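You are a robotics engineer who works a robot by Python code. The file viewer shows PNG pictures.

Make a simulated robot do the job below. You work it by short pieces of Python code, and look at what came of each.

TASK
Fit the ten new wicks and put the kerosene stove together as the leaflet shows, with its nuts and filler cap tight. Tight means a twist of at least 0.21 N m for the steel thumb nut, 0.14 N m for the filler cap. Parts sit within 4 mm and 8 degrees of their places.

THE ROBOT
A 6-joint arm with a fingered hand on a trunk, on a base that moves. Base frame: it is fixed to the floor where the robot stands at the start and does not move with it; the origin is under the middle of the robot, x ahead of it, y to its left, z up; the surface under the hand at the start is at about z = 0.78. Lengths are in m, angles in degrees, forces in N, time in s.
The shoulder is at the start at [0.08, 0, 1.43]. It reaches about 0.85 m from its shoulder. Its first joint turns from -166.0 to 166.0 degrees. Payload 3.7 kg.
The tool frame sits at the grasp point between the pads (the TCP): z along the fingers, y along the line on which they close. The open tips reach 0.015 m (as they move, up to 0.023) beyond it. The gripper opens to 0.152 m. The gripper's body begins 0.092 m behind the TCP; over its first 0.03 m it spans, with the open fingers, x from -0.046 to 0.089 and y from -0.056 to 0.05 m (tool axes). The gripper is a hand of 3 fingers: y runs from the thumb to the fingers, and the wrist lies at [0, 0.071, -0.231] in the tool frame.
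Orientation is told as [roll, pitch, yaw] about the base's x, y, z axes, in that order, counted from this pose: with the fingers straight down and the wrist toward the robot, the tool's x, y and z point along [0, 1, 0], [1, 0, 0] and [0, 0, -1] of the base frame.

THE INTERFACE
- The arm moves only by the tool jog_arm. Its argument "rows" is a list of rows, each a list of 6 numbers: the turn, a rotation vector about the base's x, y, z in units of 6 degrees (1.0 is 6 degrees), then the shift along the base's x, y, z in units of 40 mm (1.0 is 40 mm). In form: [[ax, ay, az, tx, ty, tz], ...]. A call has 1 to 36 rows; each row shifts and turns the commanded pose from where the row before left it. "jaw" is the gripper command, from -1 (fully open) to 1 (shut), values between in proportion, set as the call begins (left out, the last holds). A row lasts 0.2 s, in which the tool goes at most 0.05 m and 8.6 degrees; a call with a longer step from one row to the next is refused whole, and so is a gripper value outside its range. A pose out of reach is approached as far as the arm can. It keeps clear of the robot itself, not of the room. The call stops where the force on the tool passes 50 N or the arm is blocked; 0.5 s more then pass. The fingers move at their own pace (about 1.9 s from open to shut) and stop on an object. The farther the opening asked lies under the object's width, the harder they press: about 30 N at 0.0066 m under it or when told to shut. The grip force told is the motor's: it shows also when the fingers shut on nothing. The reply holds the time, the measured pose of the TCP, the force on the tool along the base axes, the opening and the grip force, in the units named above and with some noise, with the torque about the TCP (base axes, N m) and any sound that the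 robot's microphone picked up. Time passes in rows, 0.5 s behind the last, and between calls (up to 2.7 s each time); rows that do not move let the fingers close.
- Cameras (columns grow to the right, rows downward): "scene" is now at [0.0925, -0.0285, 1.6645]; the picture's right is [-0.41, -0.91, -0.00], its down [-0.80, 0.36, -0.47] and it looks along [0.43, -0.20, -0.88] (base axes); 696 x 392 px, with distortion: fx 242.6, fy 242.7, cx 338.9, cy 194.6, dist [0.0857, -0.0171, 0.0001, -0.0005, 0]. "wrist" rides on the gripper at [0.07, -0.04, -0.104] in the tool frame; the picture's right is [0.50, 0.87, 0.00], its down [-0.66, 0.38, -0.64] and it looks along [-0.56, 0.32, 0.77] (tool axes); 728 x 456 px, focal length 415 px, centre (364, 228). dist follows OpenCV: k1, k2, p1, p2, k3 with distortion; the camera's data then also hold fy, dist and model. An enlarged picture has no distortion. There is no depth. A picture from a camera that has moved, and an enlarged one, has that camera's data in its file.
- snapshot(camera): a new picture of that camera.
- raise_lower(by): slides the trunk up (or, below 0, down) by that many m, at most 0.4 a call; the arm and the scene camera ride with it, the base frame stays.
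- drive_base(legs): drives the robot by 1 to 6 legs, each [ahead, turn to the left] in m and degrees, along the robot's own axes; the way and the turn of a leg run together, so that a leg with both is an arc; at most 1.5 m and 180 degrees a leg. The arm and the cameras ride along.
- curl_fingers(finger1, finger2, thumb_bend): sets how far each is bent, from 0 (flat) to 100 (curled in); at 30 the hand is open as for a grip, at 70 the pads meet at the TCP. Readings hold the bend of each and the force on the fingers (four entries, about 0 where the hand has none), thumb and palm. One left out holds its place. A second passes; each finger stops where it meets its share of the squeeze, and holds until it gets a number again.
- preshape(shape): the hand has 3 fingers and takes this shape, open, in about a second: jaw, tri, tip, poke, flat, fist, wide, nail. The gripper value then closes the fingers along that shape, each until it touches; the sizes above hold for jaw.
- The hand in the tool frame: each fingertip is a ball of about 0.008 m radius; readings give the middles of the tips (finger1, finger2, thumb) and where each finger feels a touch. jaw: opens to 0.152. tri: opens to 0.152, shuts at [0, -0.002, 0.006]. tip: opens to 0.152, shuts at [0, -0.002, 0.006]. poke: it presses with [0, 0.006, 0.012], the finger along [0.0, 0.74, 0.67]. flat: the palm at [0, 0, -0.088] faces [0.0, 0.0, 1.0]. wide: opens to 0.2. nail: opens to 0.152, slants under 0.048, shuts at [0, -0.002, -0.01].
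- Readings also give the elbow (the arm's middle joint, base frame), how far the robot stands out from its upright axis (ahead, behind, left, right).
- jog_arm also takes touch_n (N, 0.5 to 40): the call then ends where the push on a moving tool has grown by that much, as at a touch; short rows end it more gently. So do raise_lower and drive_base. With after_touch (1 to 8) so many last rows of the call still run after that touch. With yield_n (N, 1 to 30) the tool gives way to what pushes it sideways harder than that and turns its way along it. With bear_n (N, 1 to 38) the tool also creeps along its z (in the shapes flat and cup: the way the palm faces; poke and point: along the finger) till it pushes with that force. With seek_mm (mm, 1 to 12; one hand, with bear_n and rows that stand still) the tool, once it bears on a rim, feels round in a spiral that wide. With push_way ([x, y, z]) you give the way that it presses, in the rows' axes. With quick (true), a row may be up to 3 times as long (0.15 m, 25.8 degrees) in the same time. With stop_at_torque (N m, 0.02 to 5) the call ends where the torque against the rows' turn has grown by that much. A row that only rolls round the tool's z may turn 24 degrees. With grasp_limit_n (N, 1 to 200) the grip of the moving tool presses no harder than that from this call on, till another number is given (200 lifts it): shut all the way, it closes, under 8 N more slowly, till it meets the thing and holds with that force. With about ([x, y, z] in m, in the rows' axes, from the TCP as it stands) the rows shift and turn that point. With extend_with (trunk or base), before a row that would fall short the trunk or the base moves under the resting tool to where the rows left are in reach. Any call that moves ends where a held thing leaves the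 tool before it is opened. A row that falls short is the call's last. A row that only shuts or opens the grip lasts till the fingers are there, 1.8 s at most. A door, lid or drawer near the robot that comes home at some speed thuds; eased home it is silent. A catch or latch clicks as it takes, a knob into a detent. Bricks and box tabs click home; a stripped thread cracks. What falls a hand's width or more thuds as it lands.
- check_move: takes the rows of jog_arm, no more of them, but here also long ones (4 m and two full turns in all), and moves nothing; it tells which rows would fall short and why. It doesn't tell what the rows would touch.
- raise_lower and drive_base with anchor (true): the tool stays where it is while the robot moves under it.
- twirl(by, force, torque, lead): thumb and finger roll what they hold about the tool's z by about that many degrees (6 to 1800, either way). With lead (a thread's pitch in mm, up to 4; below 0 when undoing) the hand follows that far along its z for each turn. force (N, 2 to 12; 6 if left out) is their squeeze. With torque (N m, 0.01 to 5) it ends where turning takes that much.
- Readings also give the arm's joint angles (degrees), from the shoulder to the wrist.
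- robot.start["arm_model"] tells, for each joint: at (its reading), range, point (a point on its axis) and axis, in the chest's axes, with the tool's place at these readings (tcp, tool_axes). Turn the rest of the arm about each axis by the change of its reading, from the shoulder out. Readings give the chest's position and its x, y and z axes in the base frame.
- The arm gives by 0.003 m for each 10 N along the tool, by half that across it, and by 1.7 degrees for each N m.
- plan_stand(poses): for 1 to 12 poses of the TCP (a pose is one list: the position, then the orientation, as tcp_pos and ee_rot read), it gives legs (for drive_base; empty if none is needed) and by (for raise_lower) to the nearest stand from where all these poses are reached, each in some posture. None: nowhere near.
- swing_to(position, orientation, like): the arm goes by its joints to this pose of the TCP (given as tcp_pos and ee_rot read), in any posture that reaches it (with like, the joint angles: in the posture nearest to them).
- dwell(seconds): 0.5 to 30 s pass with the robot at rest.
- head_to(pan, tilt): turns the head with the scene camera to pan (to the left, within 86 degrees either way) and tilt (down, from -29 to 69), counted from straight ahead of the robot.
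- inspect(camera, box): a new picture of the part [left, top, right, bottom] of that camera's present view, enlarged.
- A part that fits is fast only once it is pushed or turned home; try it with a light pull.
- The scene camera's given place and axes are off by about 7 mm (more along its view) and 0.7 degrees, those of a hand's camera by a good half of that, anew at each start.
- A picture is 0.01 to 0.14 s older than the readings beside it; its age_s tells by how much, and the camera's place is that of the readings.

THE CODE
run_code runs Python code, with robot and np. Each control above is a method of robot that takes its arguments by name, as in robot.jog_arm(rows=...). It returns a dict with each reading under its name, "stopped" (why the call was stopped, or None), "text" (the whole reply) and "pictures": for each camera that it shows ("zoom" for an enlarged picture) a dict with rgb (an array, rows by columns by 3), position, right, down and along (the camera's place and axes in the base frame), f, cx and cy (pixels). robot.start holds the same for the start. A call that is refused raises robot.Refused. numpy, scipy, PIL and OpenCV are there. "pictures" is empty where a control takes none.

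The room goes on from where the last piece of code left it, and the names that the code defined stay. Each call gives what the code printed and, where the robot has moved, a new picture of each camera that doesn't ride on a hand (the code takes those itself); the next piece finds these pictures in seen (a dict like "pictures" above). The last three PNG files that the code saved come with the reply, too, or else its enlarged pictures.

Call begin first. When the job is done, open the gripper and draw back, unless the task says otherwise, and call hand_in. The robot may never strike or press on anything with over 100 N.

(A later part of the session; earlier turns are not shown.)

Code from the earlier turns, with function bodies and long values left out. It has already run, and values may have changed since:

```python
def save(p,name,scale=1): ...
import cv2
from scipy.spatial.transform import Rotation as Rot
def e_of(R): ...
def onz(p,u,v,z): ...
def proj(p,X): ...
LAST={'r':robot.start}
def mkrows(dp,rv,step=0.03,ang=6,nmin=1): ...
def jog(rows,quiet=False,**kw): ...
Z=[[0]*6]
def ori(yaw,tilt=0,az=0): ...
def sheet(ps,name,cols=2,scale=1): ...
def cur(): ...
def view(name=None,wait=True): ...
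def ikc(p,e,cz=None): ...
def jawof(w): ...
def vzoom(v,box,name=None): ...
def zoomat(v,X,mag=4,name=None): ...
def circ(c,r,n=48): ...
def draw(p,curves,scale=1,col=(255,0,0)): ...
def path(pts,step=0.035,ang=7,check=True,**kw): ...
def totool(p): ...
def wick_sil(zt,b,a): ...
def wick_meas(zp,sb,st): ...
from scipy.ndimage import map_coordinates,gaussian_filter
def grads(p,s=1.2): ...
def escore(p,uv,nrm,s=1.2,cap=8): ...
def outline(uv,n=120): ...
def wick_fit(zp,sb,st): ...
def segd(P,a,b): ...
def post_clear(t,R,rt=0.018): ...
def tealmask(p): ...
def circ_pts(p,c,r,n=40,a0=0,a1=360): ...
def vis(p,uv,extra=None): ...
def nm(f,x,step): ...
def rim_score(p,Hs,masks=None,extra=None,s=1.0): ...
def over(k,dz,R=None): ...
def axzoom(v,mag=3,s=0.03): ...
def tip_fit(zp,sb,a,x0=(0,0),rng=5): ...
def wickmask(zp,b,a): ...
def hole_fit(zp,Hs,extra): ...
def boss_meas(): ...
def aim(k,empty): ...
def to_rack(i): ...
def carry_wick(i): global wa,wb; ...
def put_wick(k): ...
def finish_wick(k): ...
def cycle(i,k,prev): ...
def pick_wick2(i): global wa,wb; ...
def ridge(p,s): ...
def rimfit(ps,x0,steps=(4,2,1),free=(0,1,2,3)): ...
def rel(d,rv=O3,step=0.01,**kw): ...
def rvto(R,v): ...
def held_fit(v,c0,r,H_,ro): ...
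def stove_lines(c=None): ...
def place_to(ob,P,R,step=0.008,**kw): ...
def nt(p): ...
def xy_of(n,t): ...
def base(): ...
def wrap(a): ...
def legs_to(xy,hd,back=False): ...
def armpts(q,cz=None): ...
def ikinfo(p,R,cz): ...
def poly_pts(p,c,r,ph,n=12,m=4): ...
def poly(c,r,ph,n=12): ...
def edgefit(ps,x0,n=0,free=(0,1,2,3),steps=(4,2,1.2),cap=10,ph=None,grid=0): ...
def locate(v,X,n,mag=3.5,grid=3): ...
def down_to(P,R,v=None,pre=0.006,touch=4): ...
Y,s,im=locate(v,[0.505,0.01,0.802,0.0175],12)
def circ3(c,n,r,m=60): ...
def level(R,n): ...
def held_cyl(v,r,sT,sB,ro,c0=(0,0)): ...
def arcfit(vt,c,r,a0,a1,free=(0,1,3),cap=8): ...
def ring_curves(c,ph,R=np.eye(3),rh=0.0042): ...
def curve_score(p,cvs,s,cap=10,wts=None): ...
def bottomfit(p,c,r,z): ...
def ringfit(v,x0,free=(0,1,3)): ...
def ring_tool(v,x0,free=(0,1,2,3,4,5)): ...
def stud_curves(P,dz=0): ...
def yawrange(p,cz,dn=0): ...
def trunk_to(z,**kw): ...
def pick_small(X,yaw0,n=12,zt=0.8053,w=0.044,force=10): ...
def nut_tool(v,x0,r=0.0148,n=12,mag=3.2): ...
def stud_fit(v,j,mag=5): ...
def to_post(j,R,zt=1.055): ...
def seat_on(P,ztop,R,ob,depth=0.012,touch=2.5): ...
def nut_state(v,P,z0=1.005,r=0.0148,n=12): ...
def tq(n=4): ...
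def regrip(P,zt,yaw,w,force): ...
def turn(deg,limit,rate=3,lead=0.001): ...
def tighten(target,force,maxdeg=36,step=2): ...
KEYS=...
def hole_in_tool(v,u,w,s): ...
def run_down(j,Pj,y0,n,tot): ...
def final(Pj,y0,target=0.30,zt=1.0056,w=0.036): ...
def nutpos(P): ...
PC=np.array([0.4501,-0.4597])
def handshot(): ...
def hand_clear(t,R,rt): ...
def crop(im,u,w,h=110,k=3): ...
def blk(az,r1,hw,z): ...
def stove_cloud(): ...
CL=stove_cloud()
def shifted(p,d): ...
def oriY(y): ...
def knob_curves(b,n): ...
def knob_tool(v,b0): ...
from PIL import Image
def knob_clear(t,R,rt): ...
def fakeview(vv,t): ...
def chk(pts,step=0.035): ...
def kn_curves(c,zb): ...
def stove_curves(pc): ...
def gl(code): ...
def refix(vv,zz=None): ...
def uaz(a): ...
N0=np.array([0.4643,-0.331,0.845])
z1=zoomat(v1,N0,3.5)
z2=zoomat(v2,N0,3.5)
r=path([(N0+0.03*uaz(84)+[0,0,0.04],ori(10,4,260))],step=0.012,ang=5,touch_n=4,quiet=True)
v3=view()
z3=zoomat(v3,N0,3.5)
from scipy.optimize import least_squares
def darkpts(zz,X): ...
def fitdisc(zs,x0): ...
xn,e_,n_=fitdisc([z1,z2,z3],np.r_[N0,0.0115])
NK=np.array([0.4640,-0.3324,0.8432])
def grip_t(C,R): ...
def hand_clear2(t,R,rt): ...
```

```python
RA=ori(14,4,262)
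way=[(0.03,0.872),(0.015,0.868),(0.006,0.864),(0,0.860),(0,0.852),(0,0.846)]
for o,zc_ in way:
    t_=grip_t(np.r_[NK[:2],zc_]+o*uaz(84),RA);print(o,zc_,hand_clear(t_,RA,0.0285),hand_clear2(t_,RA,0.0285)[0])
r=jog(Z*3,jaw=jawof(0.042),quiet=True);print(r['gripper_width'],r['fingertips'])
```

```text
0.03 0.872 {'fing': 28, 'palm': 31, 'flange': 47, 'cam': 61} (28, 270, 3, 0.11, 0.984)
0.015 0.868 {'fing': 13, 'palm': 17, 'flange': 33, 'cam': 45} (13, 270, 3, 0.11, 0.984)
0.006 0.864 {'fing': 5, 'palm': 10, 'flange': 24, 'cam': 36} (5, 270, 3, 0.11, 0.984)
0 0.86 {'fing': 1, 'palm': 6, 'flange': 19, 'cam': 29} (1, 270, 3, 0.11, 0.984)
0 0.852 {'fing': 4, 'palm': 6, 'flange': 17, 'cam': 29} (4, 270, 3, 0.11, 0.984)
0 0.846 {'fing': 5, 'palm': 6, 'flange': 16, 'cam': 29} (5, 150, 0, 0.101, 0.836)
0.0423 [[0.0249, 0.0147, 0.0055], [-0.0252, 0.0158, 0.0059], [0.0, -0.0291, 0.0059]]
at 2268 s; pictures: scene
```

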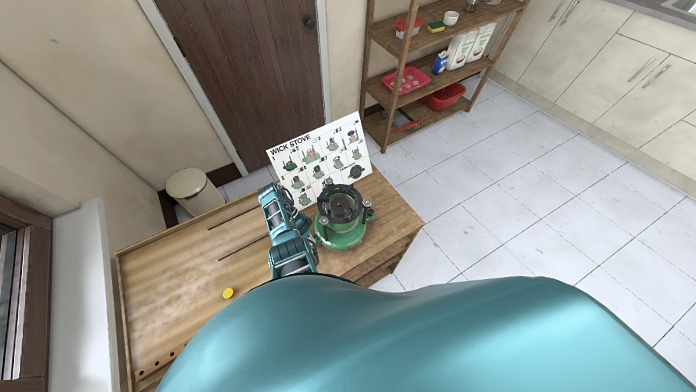

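```python
def goto(C,R,step=0.004,ang=2,touch=2.0,fixup=True,tag=''):
    # C: world place of the middle between the tips
    for it in range(2 if fixup else 1):
        vv=view();d=grip_t(C,R)-vv['t'];rv=rvto(R,vv)
        if it and np.linalg.norm(d)<0.0008 and np.linalg.norm(rv)<0.006: break
        r=jog(mkrows(d,rv,step,ang),touch_n=touch,quiet=True)
        if r['stopped']: break
    vv=view();r2=LAST['r']
    print(tag,'C',np.round(vv['t']+0.006*vv['R'][:,2],4),'e',np.round(e_of(vv['R']),1),'F',r2['mean force'],'ff',r2['finger forces'],'STOP' if r['stopped'] else '',r2['joint angles'][3:])
    return r,vv
RA=ori(5,4,262)
print(hand_clear(grip_t([*NK[:2],0.86],RA),RA,0.0285),hand_clear2(grip_t([*NK[:2],0.86],RA),RA,0.0285))
for o,zc_ in [(0.028,0.870),(0.012,0.864),(0.004,0.861),(0,0.860)]:
    r,vv=goto(np.r_[NK[:2],zc_]+o*uaz(84),RA,fixup=o<0.005,tag=str(o))
    if r['stopped']: break
save(vv,'w.png')
z=robot.inspect(camera='scene',box=[270,180,380,260]);Image.fromarray(z['pictures']['zoom']['rgb']).save('a.png')
```

```text
{'fing': 5, 'palm': 6, 'flange': 18, 'cam': 33} [(5, 270, 3, 0.11, 0.984), (12, 150, 3, 0.083, 0.984), (13, 150, 0, 0.096, 0.84)]
0.028 C [ 0.467  -0.3041  0.8695] e [-3.6  0.8  4.9] F [-0.02, -0.54, 0.18] ff [0.1, 0.0, 0.0, 0.0, 0.0, 0.0]  [40.7, -18.0, -110.8, -21.4]
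0.012 C [ 0.4645 -0.3206  0.8634] e [-3.6  0.9  4.9] F [-0.11, -0.29, 0.26] ff [0.1, 0.0, 0.0, 0.1, 0.0, 0.1]  [34.6, -18.8, -106.6, -22.0]
0.004 C [ 0.464  -0.3283  0.8611] e [-4.   1.1  5.4] F [-0.12, 0.32, -0.12] ff [0.0, 0.0, 0.0, 0.0, 0.0, 0.1]  [29.4, -19.6, -103.6, -21.9]
0 C [ 0.4646 -0.3334  0.8604] e [-4.3  0.8  4.9] F [0.17, -0.02, -0.26] ff [0.0, 0.0, 0.0, 0.1, 0.0, 0.1]  [29.1, -19.7, -103.0, -21.6]
at 2279 s; pictures: scene, w.png, a.png
```

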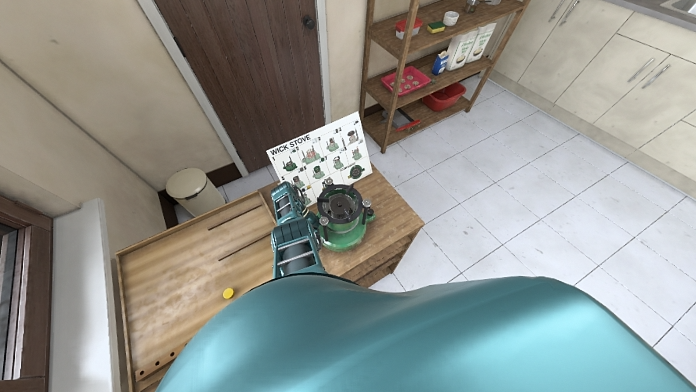

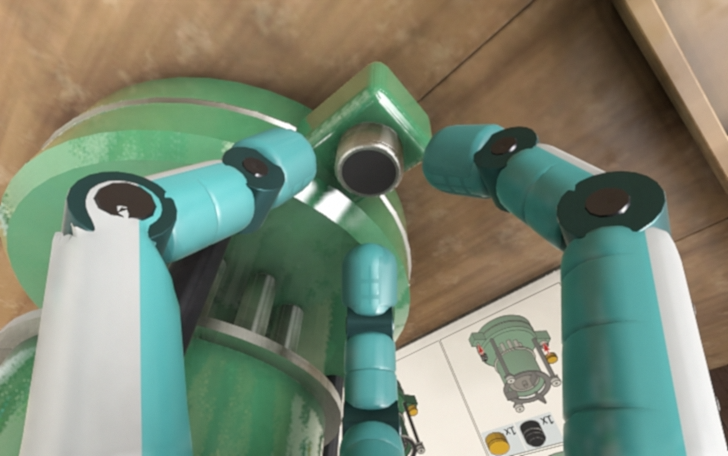

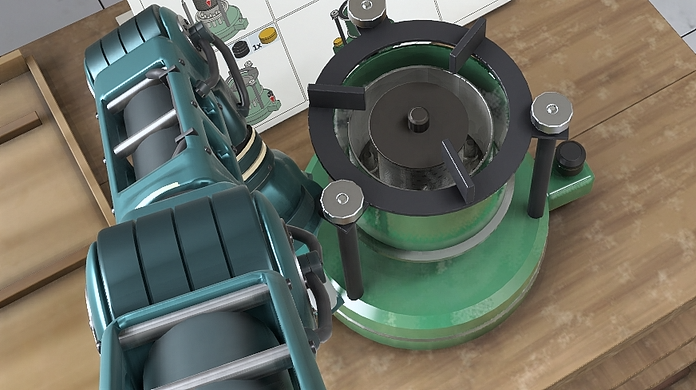

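```python
z4=zoomat(vv,NK,4)
print(fitdisc([z1,z2,z3,z4],xn))
def disc_xy(zz,z=0.8432):
    d=darkpts(zz,NK);P=np.array([onz(zz,a,b,z) for a,b in d])
    s=least_squares(lambda x:(np.linalg.norm(P[:,:2]-x[:2],axis=1)-x[2])*1000,[NK[0],NK[1],0.0097],loss='cauchy',f_scale=0.3,x_scale=0.001);return s.x
print(disc_xy(z4))
for zc_,R_ in [(0.852,ori(5,4,262)),(0.852,ori(18,4,262)),(0.846,ori(18,8,266)),(0.8445,ori(22,8,266)),(0.8445,ori(10,8,266)),(0.8445,ori(-2,8,266))]:
    r,vv=goto([*NK[:2],zc_],R_,step=0.003,ang=2)
    if r['stopped']: break
save(vv,'w.png')
```

```text
(array([ 0.464 , -0.3327,  0.8429,  0.0097]), np.float64(0.33749650967088846), [61, 72, 52, 72])
[ 0.464  -0.3337  0.0099]
 C [ 0.4634 -0.3325  0.8524] e [-3.8  0.8  4.9] F [-0.01, -0.36, -0.08] ff [0.0, 0.1, 0.0, 0.0, 0.0, 0.0]  [18.6, -19.1, -96.9, -19.9]
 C [ 0.4651 -0.3334  0.8525] e [-3.7  1.8 17.9] F [0.02, 0.44, -0.21] ff [0.0, 0.0, 0.1, 0.0, 0.1, 0.0]  [28.6, -26.2, -98.7, -31.3]
 C [ 0.4643 -0.3325  0.8464] e [-7.3  3.3 17.8] F [0.47, 0.17, -0.05] ff [0.0, 0.1, 0.1, 0.0, 0.1, 0.0]  [23.0, -28.0, -95.8, -25.9]
 C [ 0.4635 -0.3327  0.8449] e [-7.3  3.9 21.8] F [-0.37, 0.1, 0.06] ff [0.0, 0.0, 0.1, 0.0, 0.0, 0.1]  [25.2, -30.2, -95.5, -29.1]
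 C [ 0.4635 -0.3324  0.845 ] e [-8.1  1.7 10. ] F [0.14, -0.21, 0.27] ff [0.0, 0.0, 0.0, 0.1, 0.0, 0.0]  [13.7, -23.8, -92.1, -17.8]
 C [ 0.4615 -0.3308  0.8466] e [-7.6  0.3 -0.5] F [0.18, -0.07, 0.19] ff [0.1, 0.0, 0.0, 0.0, 0.1, 0.1]  [12.6, -17.7, -93.4, -11.0]
at 2300 s; pictures: scene, w.png
```

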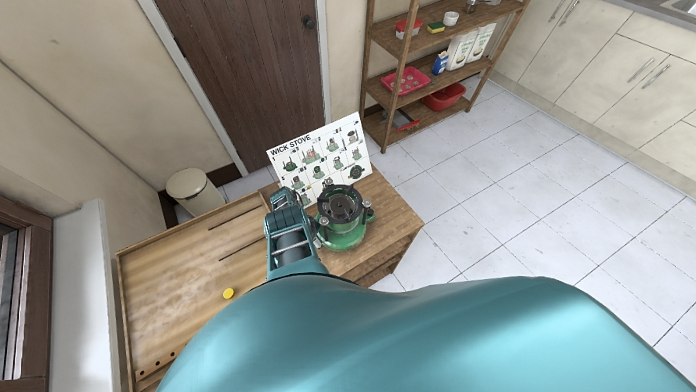

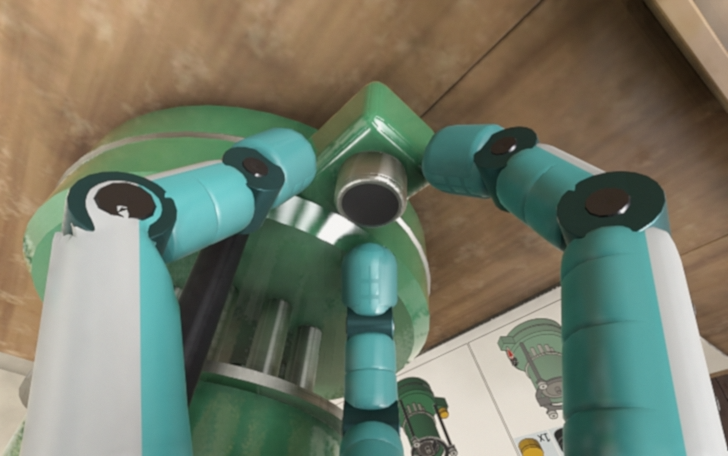

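```python
for o,zc_,R_ in [(0,0.850,ori(8,7,264)),(0.002,0.862,ori(8,6,264)),(0.03,0.872,ori(8,4,262))]:
    r,vv=goto(np.r_[NK[:2],zc_]+o*uaz(84),R_,step=0.005,fixup=False)
    assert not r['stopped']
path([(NK+0.07*uaz(84)+[0,0,0.035],ori(35))],step=0.015,ang=5,quiet=True)
path([([0.49,-0.15,0.89],ori(75)),([Y[0],Y[1],0.90],ori(90))],quiet=True)
print(LAST['r']['chest position'],LAST['r']['tcp_pos'])
for cz in (1.38,1.40,1.42): print(cz,yawrange([Y[0],Y[1],0.805],cz),ikc([Y[0],Y[1],0.805],ori(75,3,75+250),cz),ikc([Y[0],Y[1],0.845],ori(75,3,75+250),cz))
vv=view();x,s,im=locate(vv,Y[:4],12,grid=5);print(x,s)
sheet([vv,im],'a.png')
```

```text
C [ 0.464  -0.3322  0.8503] e [-6.9  1.5  7.8] F [0.52, -0.04, 0.4] ff [0.1, 0.1, 0.1, 0.1, 0.0, 0.0]  [21.4, -22.2, -97.3, -19.2]
 C [ 0.4642 -0.3306  0.8621] e [-6.   1.7  7.9] F [0.14, -0.02, 0.35] ff [0.0, 0.0, 0.0, 0.0, 0.0, 0.0]  [31.5, -22.2, -103.9, -22.6]
 C [ 0.4676 -0.3023  0.8715] e [-3.8  0.9  8.3] F [0.09, 0.08, -0.1] ff [0.0, 0.0, 0.1, 0.0, 0.1, 0.0]  [42.6, -19.8, -110.9, -24.1]
[0.0225, -0.1372, 1.4807] [0.5068, 0.0075, 0.8996]
1.38 [[50, 195], [210, 350]] [[-39, 36, 42, -31, -105, -46]] [[-39, 33, 56, -33, -115, -52]]
1.4 [[70, 195], [210, 330]] [[-39, 39, 31, -30, -98, -41]] [[-39, 34, 50, -32, -111, -49]]
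1.42 [[90, 195], [210, 315]] [] [[-39, 36, 42, -31, -105, -46]]
[0.5071 0.009  0.802  0.0175 4.7612] 0.9955736588412627
at 2313 s; pictures: scene, a.png
```

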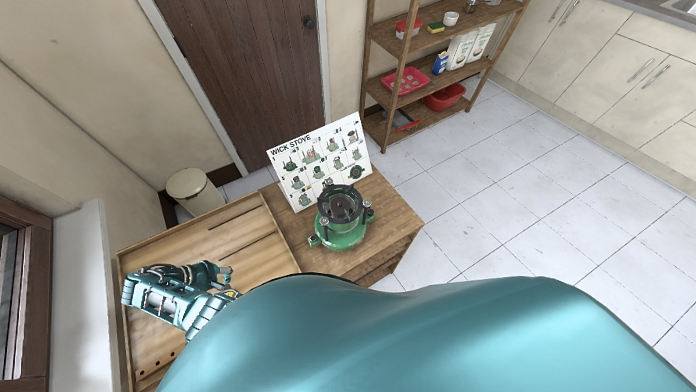

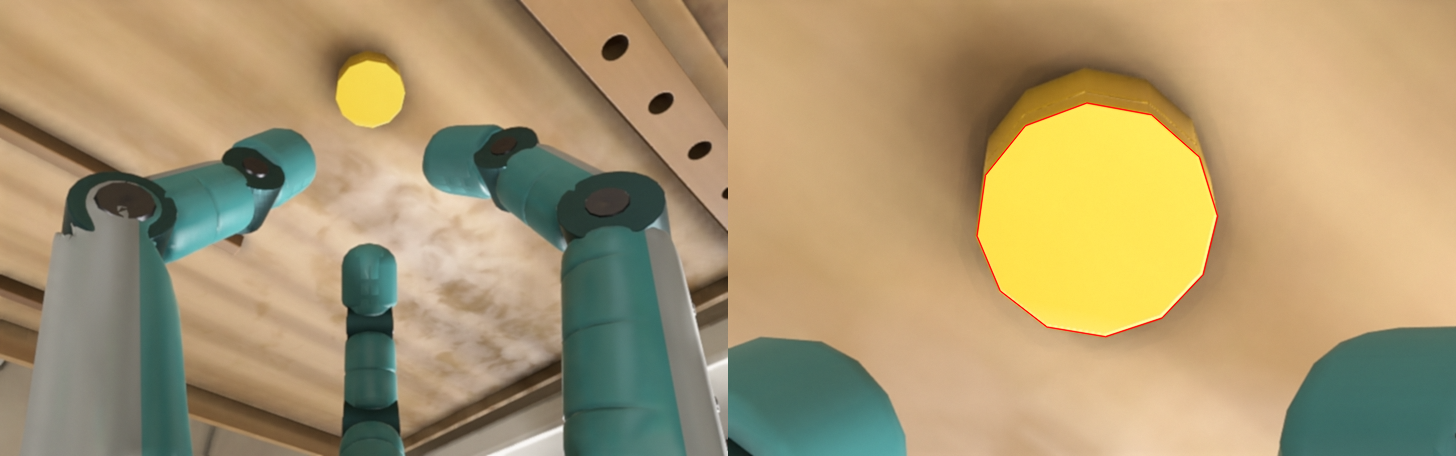

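```python
yp=x[4]+15+60
RP=ori(yp,3,yp+252)
r=jog(Z*2,jaw=jawof(0.05),quiet=True)
r=robot.raise_lower(by=-0.055);LAST['r']=r
r=robot.raise_lower(by=-0.04,anchor=True);LAST['r']=r;print(r['stopped'],r['tcp_pos'],r['chest position'])
r,vv=goto([*x[:2],0.826],RP,step=0.008,ang=4,touch=3,fixup=False)
x,s,im=locate(vv,x,12,grid=2);print(x,s)
r,vv=goto([*x[:2],0.808],RP,step=0.005,touch=3)
x2,s,im2=locate(vv,x,12,grid=2);print(x2,s)
sheet([vv,im2],'a.png')
```

```text
None [0.5092, 0.0074, 0.8436] [0.0233, -0.1371, 1.384]
 C [0.5059 0.0103 0.8267] e [-2.6  0.8 79.9] F [-0.29, 0.06, 0.41] ff [0.0, 0.1, 0.0, 0.0, 0.1, 0.1]  [54.3, -33.8, -110.0, -54.0]
[0.5083 0.0101 0.802  0.0175 4.5519] 0.9890697602337352
 C [0.5075 0.0104 0.8077] e [-2.9  1.  79.6] F [-0.18, 0.29, -0.34] ff [0.0, 0.0, 0.1, 0.1, 0.1, 0.0]  [46.6, -32.9, -105.3, -50.3]
[0.508  0.0097 0.802  0.0175 4.9662] 0.9928769593217064
at 2321 s; pictures: scene, a.png
```

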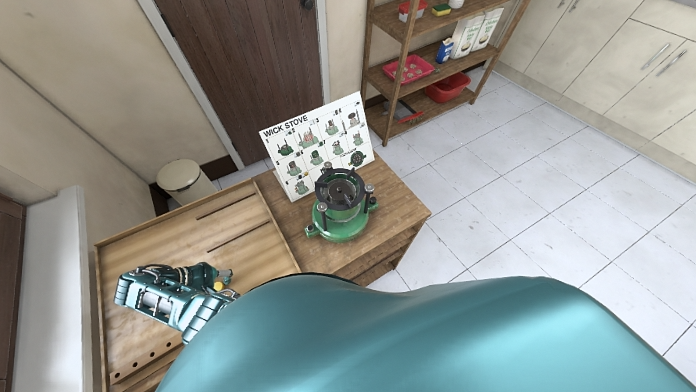

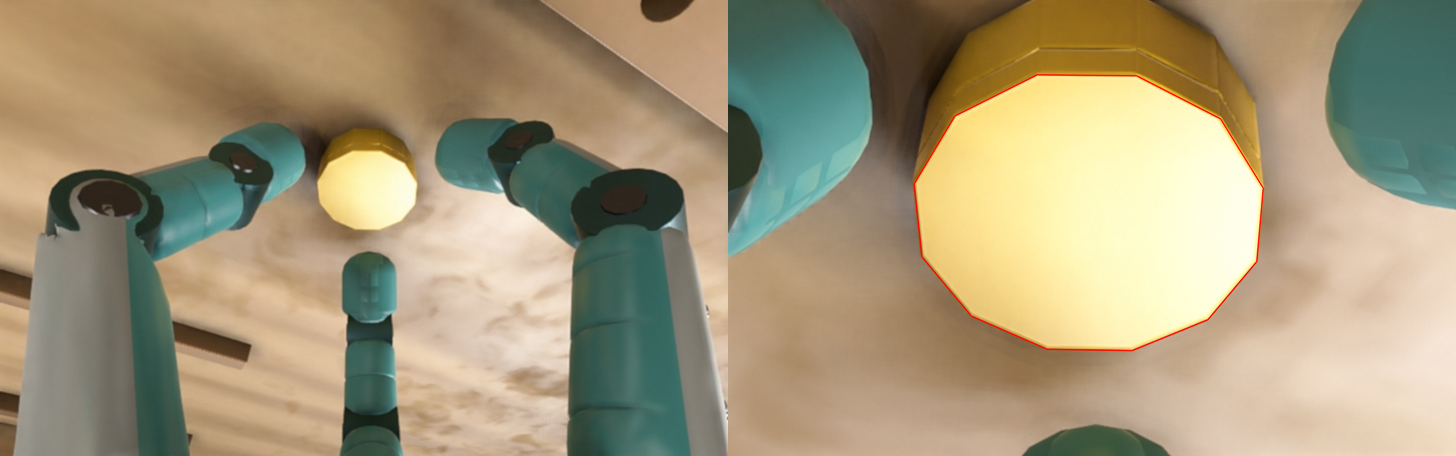

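```python
r,vv=goto([*x2[:2],0.7992],RP,step=0.002,touch=2)
r=jog(Z*4,jaw=1,grasp_limit_n=12,quiet=True);vg=view();r=LAST['r'];print('grip',vg['t'],r['gripper_width'],r['finger forces'],r.get('touch'),r['mean force'])
xg,s,img=locate(vg,x2,12,grid=2);print(xg,s)
rel([0,0,0.03],step=0.006,quiet=True);vl=view();r=LAST['r'];print(r['gripper_width'],r['finger forces'],r.get('touch'),r['mean force'])
zl=zoomat(vl,vl['t']+vl['R']@(vg['R'].T@(xg[:3]-vg['t'])),3.5)
ct=vg['R'].T@(xg[:3]-vg['t']);cn=vg['R'].T@np.array([0,0,1.]);print('cap top in tool',ct,cn)
sheet([img,draw(zl,[circ3(vl['t']+vl['R']@ct,vl['R']@cn,0.0175),circ3(vl['t']+vl['R']@(ct-0.014*cn),vl['R']@cn,0.0175)])],'a.png')
```

```text
C [0.5082 0.0102 0.7996] e [-2.7  1.1 79.9] F [0.05, -0.76, 1.33] ff [1.2, 0.0, 0.0, 0.0, 0.1, 0.0]  [42.7, -32.7, -102.8, -49.0]
grip [0.5077 0.0108 0.8045] 0.0323 [7.7, 7.8, 0.0, 0.0, 7.9, 0.1] [[0.0158, 0.008, 0.0043], [-0.0155, 0.0092, 0.005], [0.0001, -0.0169, 0.0048]] [0.32, 0.17, -0.24]
[0.5091 0.0118 0.802  0.0175 1.9287] 0.8651501388264555
0.0323 [7.7, 7.8, 0.0, 0.0, 7.9, 0.0] [[0.0146, 0.0086, 0.0039], [-0.0149, 0.0085, 0.0049], [-0.0002, -0.0172, 0.006]] [-0.21, 0.05, -0.13]
cap top in tool [-0.0012  0.0013  0.0025] [-0.0483 -0.0204 -0.9986]
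at 2329 s; pictures: scene, a.png
```

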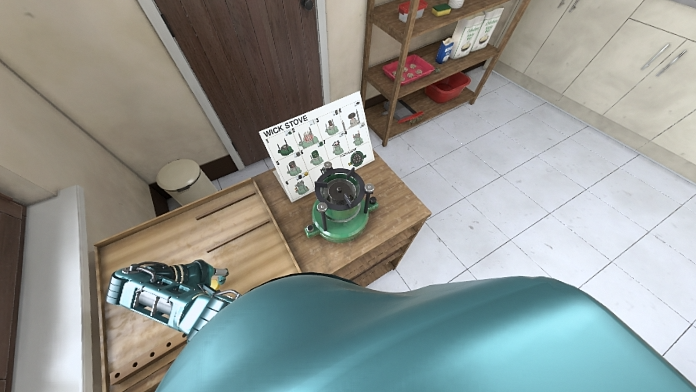

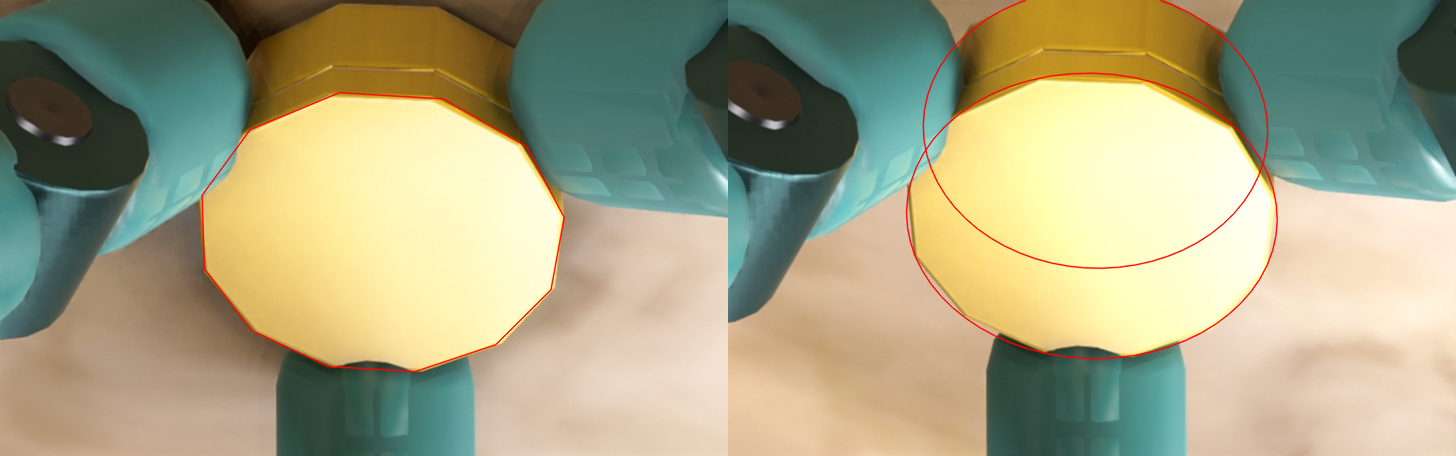

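```python
vl=view();zl=zoomat(vl,vl['t']+vl['R']@np.array([0,0,0.007]),3.2)
save(zl,'a.png',2)
```

```text
at 2330 s; pictures: scene, a.png
```

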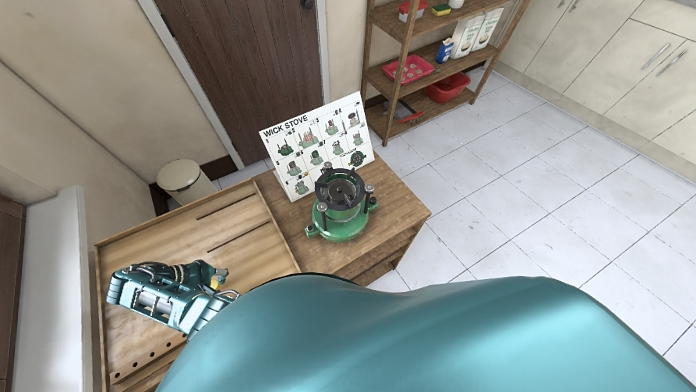

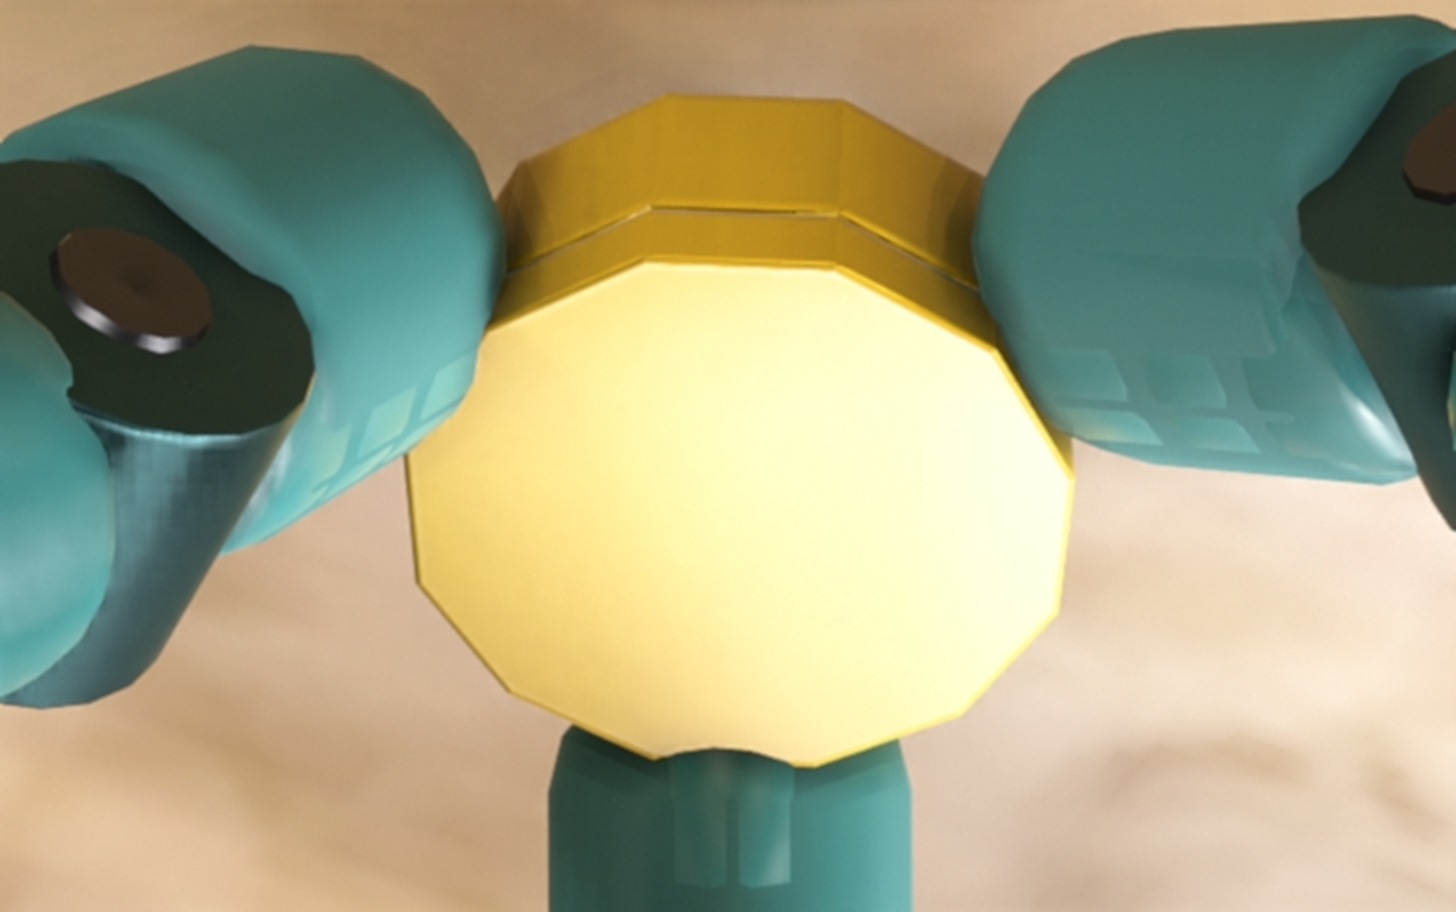

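```python
UV=np.array([(643,260),(835,266),(996,349),(1074,478),(1058,611),(961,714),(815,767),(655,760),(510,691),(417,581)])/2.
UB=np.array([(667,95),(844,100),(520,163)])/2.;IB=[0,1,11]
def cap_model(x,sgn):
    Rr=Rot.from_rotvec(np.radians([x[3],x[4],0])).as_matrix()
    a=np.radians(x[5]+sgn*30*np.arange(12));P=np.c_[0.0175*np.cos(a),0.0175*np.sin(a),0*a]
    return x[:3]/1000+P@Rr.T, x[:3]/1000+(P-[0,0,x[6]/1000])@Rr.T,Rr[:,2]
c0=(vl['t']+vl['R']@ct)*1000
P0_=onz(zl,*UV[0],c0[2]/1000)-c0/1000;P1_=onz(zl,*UV[1],c0[2]/1000)-c0/1000
a0=np.degrees(np.arctan2(P0_[1],P0_[0]));sg=np.sign(np.cross(P0_,P1_)[2])
def f(x):
    T,B,_=cap_model(x,sg);return np.r_[(proj(zl,T[:10])-UV).ravel(),(proj(zl,B[IB])-UB).ravel()]
s=least_squares(f,np.r_[c0,0,0,a0,14]);print(s.x,np.abs(s.fun).max())
T,B,nn=cap_model(s.x,sg)
ct=vl['R'].T@(s.x[:3]/1000-vl['t']);cn=vl['R'].T@nn;CH=s.x[6]/1000
print('tool',ct,cn,'bottom',ct-CH*cn)
for y_ in (5,12,20):
    R_=ori(y_);n_=R_@cn;ax=np.cross(n_,[0,0,1]);R_=Rot.from_rotvec(ax/np.linalg.norm(ax)*np.arcsin(np.linalg.norm(ax))).as_matrix()@R_
    zt=R_[:,2];print(y_,'lean',np.degrees(np.arccos(-zt[2])),np.degrees(np.arctan2(zt[1],zt[0]))%360)
```

```text
[ 507.7857   11.4368  833.2764    1.4398    1.4805 -145.2783   14.5634] 1.319415798760474
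tool [-0.0007  0.0009  0.0017] [-0.0781 -0.0395 -0.9962] bottom [0.0004 0.0014 0.0163]
5 lean 5.020634682888642 248.16208599076947
12 lean 5.02063468288886 255.16208599076947
20 lean 5.02063468288886 263.16208599076947
at 2330 s; pictures: none, as the robot has not moved
```

```python
cb=ct-CH*cn
def RC(y):
    R_=ori(y);n_=R_@cn;ax=np.cross(n_,[0,0,1]);return Rot.from_rotvec(ax/np.linalg.norm(ax)*np.arcsin(np.linalg.norm(ax))).as_matrix()@R_
def tcap(B,R): return np.array(B)-R@cb
r=robot.raise_lower(by=0.062);LAST['r']=r;print(r['tcp_pos'],r['chest position'])
for y_ in (0,8,20): print(y_,[q_ for q_ in ikc(tcap(NK+[0,0,0.004],RC(y_)),RC(y_),1.45) if q_[5]<0],[q_ for q_ in ikc(tcap(NK+[0,0,0.006]+0.03*uaz(84),RC(y_)),RC(y_),1.45) if q_[5]<0],hand_clear(tcap(NK+[0,0,0.004],RC(y_)),RC(y_),0.0245))
path([([0.49,-0.15,0.885],RC(70)),(tcap(NK+0.075*uaz(84)+[0,0,0.015],RC(45)),RC(45))],step=0.025,quiet=True)
r=LAST['r'];print(r['tcp_pos'],r['joint angles'],r['finger forces'],r['chest position'])
```

```text
[0.5071, 0.0093, 0.8955] [0.0228, -0.1374, 1.4453]
0 [[11, 36, 39, -18, -113, -20]] [] {'fing': 9, 'palm': 9, 'flange': 21, 'cam': 37}
8 [[10, 33, 43, -23, -113, -28]] [] {'fing': 6, 'palm': 8, 'flange': 20, 'cam': 34}
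20 [[9, 30, 50, -29, -111, -39]] [[5, 28, 53, -28, -114, -36]] {'fing': 1, 'palm': 7, 'flange': 20, 'cam': 28}
[0.4711, -0.2587, 0.8767] [-3.9, 20.5, 0.0, 69.1, -37.0, -112.2, -56.1] [8.1, 8.8, 0.1, 0.0, 8.3, 0.0] [0.0228, -0.1375, 1.4453]
at 2334 s; pictures: scene
```

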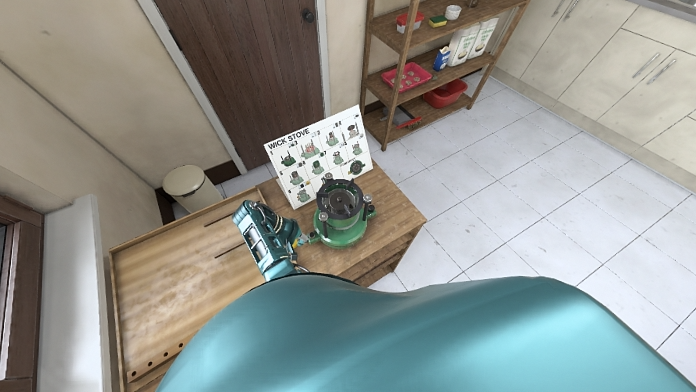

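```python
r=robot.raise_lower(by=0.015);LAST['r']=r;print(r['tcp_pos'],r['chest position'])
def Cof_cap(B,R): return tcap(B,R)+0.006*R[:,2]
path([(tcap(NK+0.05*uaz(84)+[0,0,0.008],RC(25)),RC(25))],step=0.012,ang=4,quiet=True)
vv=view();za=zoomat(vv,NK,3.5)
for o,dz,y_ in [(0.03,0.006,12),(0.012,0.005,8),(0.0,0.0045,8)]:
    r,vv=goto(Cof_cap(NK+o*uaz(84)+[0,0,dz]+[0,-0.0005,0],RC(y_)),RC(y_),fixup=o<0.02,tag=str(o))
    if r['stopped']: break
zb=zoomat(vv,NK,3.2)
B_=vv['t']+vv['R']@cb;print('cap bottom',B_,'n',vv['R']@cn)
sheet([draw(za,[circ(NK,0.0097)]),draw(zb,[circ(NK,0.0125),circ([*NK[:2],0.830],0.0125),circ3(B_,vv['R']@cn,0.0175)])],'a.png')
```

```text
[0.4709, -0.2569, 0.8904] [0.0231, -0.1364, 1.4611]
0.03 C [ 0.4653 -0.303   0.8588] e [-4.4  2.4 12. ] F [0.14, 0.13, 0.04] ff [9.8, 10.1, 0.0, 0.1, 9.9, 0.1]  [44.2, -22.9, -112.1, -27.4]
0.012 C [ 0.4652 -0.3205  0.8589] e [-4.7  2.   8. ] F [0.51, -0.07, -0.1] ff [10.1, 10.6, 0.0, 0.0, 10.0, 0.0]  [40.8, -21.9, -110.9, -25.3]
0.0 C [ 0.4613 -0.3318  0.8587] e [-4.3  2.5  8.1] F [0.16, -0.2, -0.4] ff [9.7, 10.3, 0.0, 0.1, 9.9, 0.0]  [38.3, -22.6, -109.5, -26.6]
cap bottom [ 0.4624 -0.3319  0.8484] n [ 0.0042 -0.0029  1.    ]
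at 2347 s; pictures: scene, a.png
```

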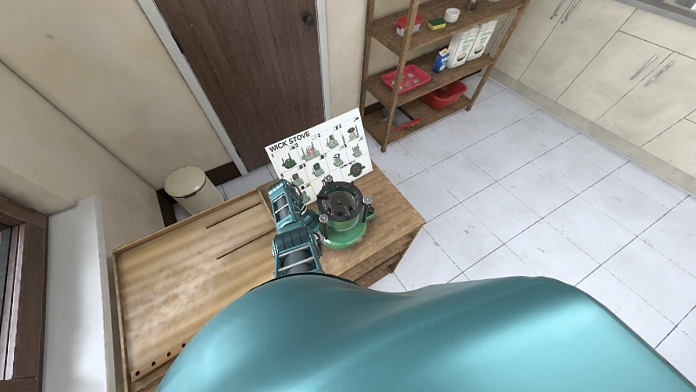

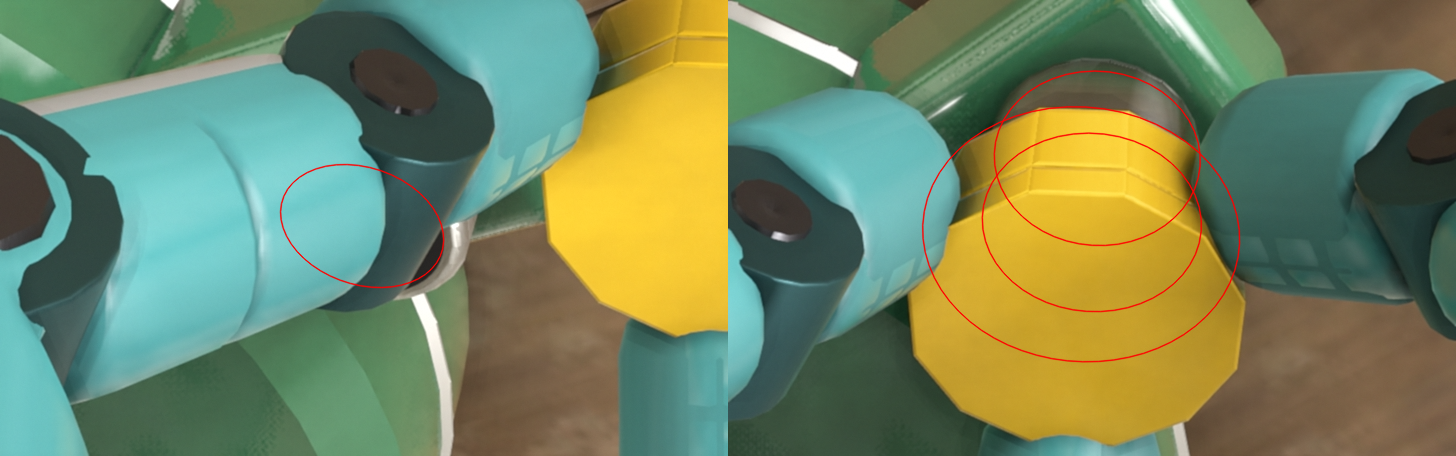

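```python
NK=np.array([0.4640,-0.3327,0.8430])
def capB():
    vs=[view() for i in range(2)];return np.mean([w['t']+w['R']@cb for w in vs],0),vs[-1]
for i in range(3):
    B_,vv=capB();d=NK+[0,0,0.0025]-B_;print(B_,d)
    if np.linalg.norm(d[:2])<0.0006: break
    r=jog(mkrows(d,rvto(RC(8),vv),0.002,1),touch_n=2,quiet=True)
for i in range(14):
    r=jog([[0,0,0,0,0,-0.001/0.04]]+Z*3,quiet=True)
    txt=[l for l in r['text'].split('\n') if l.split(':')[0] not in KEYS]
    print(i,r['tcp_pos'],r.get('mean force'),r['finger forces'],r['torque'],txt)
    if r['mean force'][2]>2.2 or np.hypot(*r['mean force'][:2])>3: break
B_,vv=capB();print('bottom',B_)
zb=zoomat(vv,NK,3.2)
save({'rgb':draw(zb,[circ([*NK[:2],0.829],0.0125),circ3(B_,vv['R']@cn,0.0175),circ3(B_+vv['R']@cn*CH,vv['R']@cn,0.0175)])},'a.png',1.5)
```

```text
[ 0.4624 -0.3319  0.8484] [ 0.0016 -0.0008 -0.0029]
[ 0.4651 -0.334   0.8455] [-0.0011  0.0013  0.    ]
[ 0.464  -0.3332  0.8456] [-0.      0.0005 -0.0001]
0 [0.4625, -0.3319, 0.8603] [-0.04, 0.08, 0.2] [9.8, 10.7, 0.0, 0.1, 10.0, 0.0] [0.02, -0.02, -0.01] []
1 [0.4622, -0.3328, 0.8585] [-0.2, 0.4, -0.31] [10.0, 10.3, 0.1, 0.0, 9.9, 0.0] [0.0, 0.0, 0.04] []
2 [0.4625, -0.3329, 0.8583] [-1.34, 1.33, -0.5] [10.9, 9.8, 0.0, 0.0, 10.4, 0.1] [-0.01, 0.02, -0.01] []
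3 [0.4619, -0.3319, 0.8575] [-0.98, 0.81, 0.2] [9.0, 8.6, 0.0, 0.0, 8.9, 0.0] [0.01, 0.01, -0.03] []
4 [0.4615, -0.3321, 0.8572] [-1.9, 1.49, -0.14] [10.7, 9.8, 0.0, 0.0, 10.4, 0.0] [-0.01, 0.0, 0.01] []
5 [0.463, -0.3309, 0.8566] [-2.4, 1.64, 1.1] [10.9, 9.6, 0.0, 0.0, 10.8, 0.0] [0.04, 0.03, 0.0] []
6 [0.463, -0.3309, 0.8563] [-2.88, 2.1, 2.31] [10.9, 9.5, 0.1, 0.0, 10.9, 0.1] [0.09, 0.0, -0.02] []
bottom [ 0.4639 -0.3319  0.84  ]
at 2362 s; pictures: scene, a.png
```

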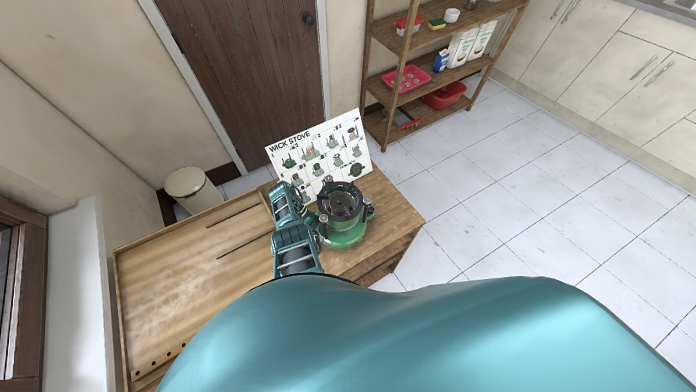

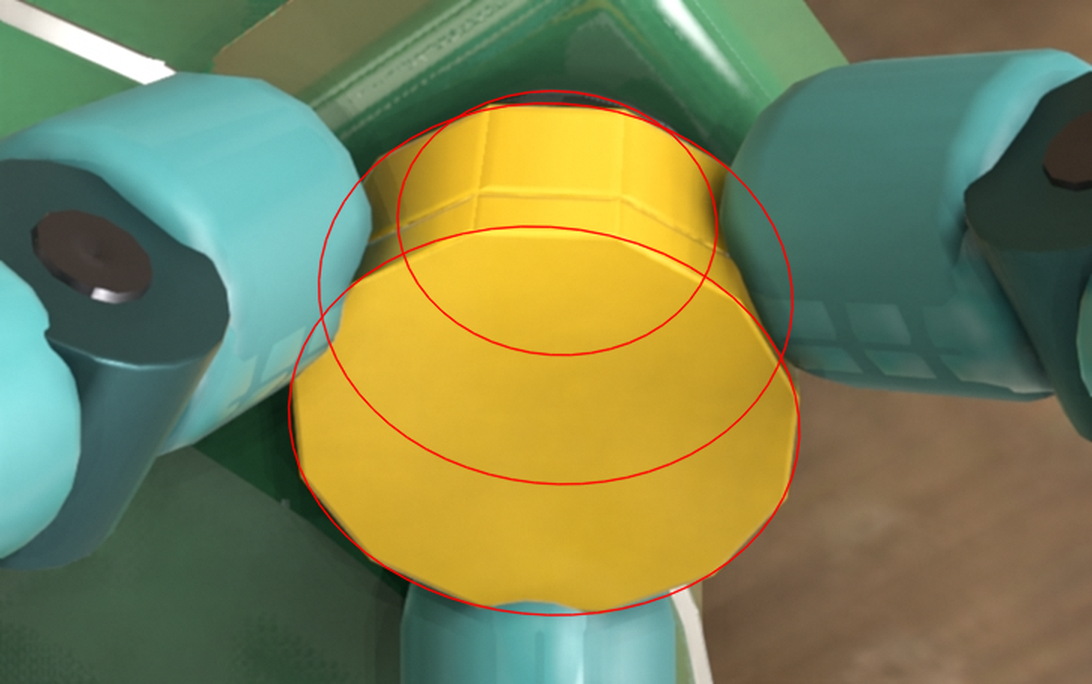

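```python
def extra(r): return [l for l in r['text'].split('\n') if l.split(':')[0] not in KEYS]
for i in range(12):
    F=np.array(LAST['r']['mean force'])
    d=np.clip(F[:2]*0.00035,-0.001,0.001) if np.hypot(*F[:2])>0.9 else np.zeros(2)
    dz=-0.001 if F[2]<2.5 else 0
    if not d.any() and dz==0: break
    r=jog([[0,0,0,d[0]/0.04,d[1]/0.04,dz/0.04]]+Z*4,quiet=True)
    print(i,r['tcp_pos'],r.get('mean force'),r['finger forces'],r['torque'],extra(r))
B_,vv=capB();print('bottom',B_)
zb=zoomat(vv,NK,3.2)
save({'rgb':draw(zb,[circ([*NK[:2],0.829],0.0125),circ3(B_,vv['R']@cn,0.0175),circ3(B_+vv['R']@cn*CH,vv['R']@cn,0.0175)])},'a.png',1.5)
```

```text
0 [0.4631, -0.3311, 0.8544] [-2.22, 1.37, 3.6] [11.0, 9.9, 0.1, 0.0, 11.6, 0.0] [0.01, 0.01, -0.01] []
1 [0.463, -0.331, 0.8543] [-1.61, 0.54, 4.04] [10.7, 10.2, 0.0, 0.0, 10.9, 0.0] [0.02, 0.01, 0.02] []
2 [0.4628, -0.3311, 0.8544] [1.22, 0.39, 4.05] [10.9, 10.7, 0.0, 0.1, 9.9, 0.0] [0.08, 0.03, -0.02] []
3 [0.4629, -0.3311, 0.8543] [-0.49, -0.13, 4.01] [10.7, 10.8, 0.1, 0.0, 10.6, 0.1] [0.05, -0.01, 0.02] []
bottom [ 0.4636 -0.3321  0.8388]
at 2369 s; pictures: scene, a.png
```

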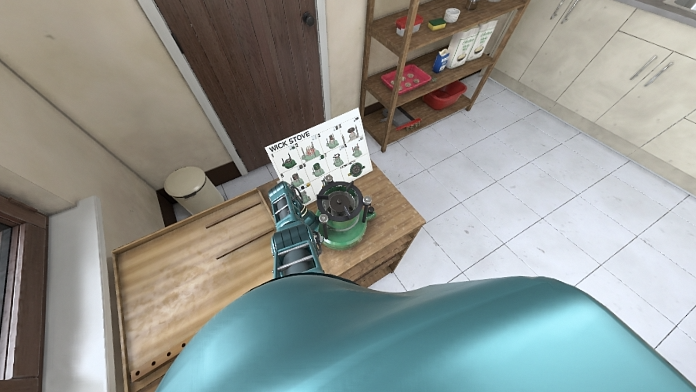

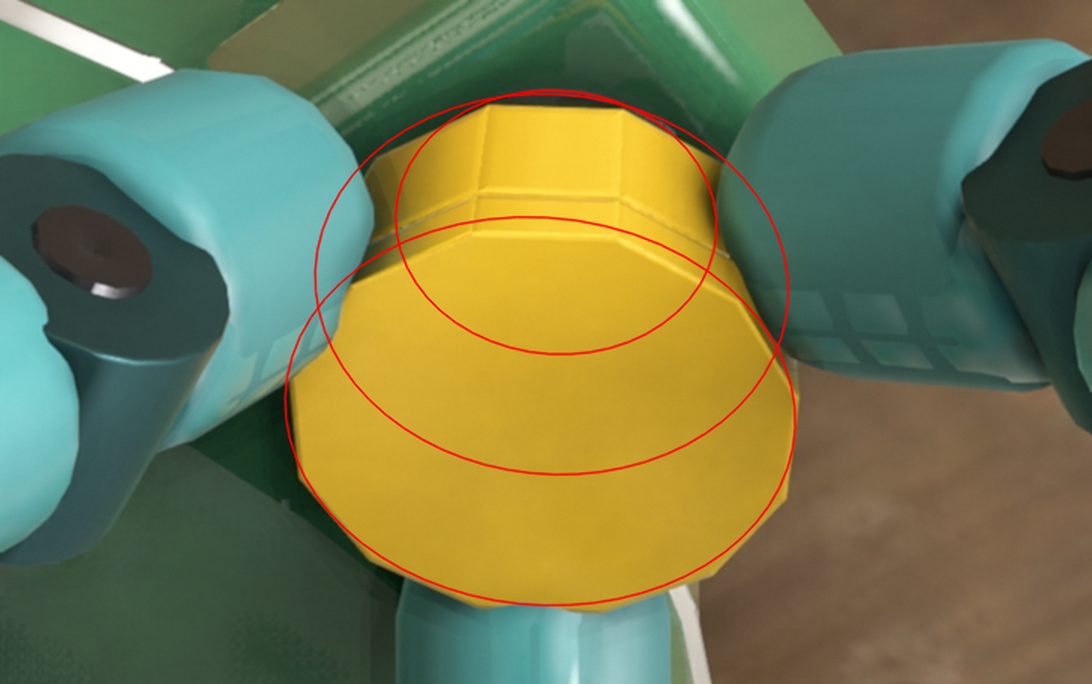

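```python
def yaw_of(R):
    # yaw of the tool with its lean taken out
    zt=R[:,2];ax=np.cross(zt,[0,0,-1.]);s=np.linalg.norm(ax)
    Q=Rot.from_rotvec(ax/s*np.arcsin(s)).as_matrix() if s>1e-9 else np.eye(3)
    return e_of(Q@R)[2]
def cturn(deg,limit=0.12,rate=2.5,pitch=0.003,ab=None,n_t=2):
    p_,R_=cur();y0=yaw_of(R_)
    ab=(R_@np.array([0.0,0.0005,0.006])) if ab is None else ab
    n=int(np.ceil(abs(deg)/rate))
    rows=[[0,0,-deg/n/6,0,0,-pitch*deg/360/n/0.04]]*n
    r=robot.jog_arm(rows=rows,stop_at_torque=limit,about=[float(a) for a in ab]);LAST['r']=r
    st=r['stopped'];ex=extra(r);T,F=tq(n_t);y1=yaw_of(cur()[1])
    print(f"yaw {y0:.1f}->{y1:.1f} T={np.round(T,3)} F={np.round(F,1)} z={cur()[0][2]:.4f} w={LAST['r']['gripper_width']} ff={LAST['r']['finger forces']} {ex}")
    return st,wrap(y0-y1),T,F
ab=vv['R']@(ct-0.004*cn)
cturn(-11,pitch=0,ab=ab)
vv=view();ab=vv['R']@(ct-0.004*cn)
cturn(12,ab=ab);vv=view();ab=vv['R']@(ct-0.004*cn)
cturn(11,ab=ab)
vv=view();save(zoomat(vv,NK,3.2),'a.png')
```

```text
yaw 8.1->13.4 T=[ 0.065 -0.05  -0.125] F=[ 0.2 -0.4  1.3] z=0.8548 w=0.0324 ff=[11.0, 10.8, 0.0, 0.0, 10.8, 0.1] ['stopped in row 5: the torque grew by the amount asked; the commanded pose is now the measured one']
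yaw 13.4->1.8 T=[ 0.03  -0.01   0.015] F=[-0.4  0.   0.8] z=0.8548 w=0.0328 ff=[6.6, 6.3, 0.0, 0.0, 7.5, 0.0] []
yaw 1.8->-9.1 T=[ 0.02 -0.04  0.02] F=[ 0.6 -0.7  1.3] z=0.8544 w=0.0322 ff=[7.0, 7.2, 0.0, 0.0, 6.7, 0.0] []
at 2378 s; pictures: scene, a.png
```

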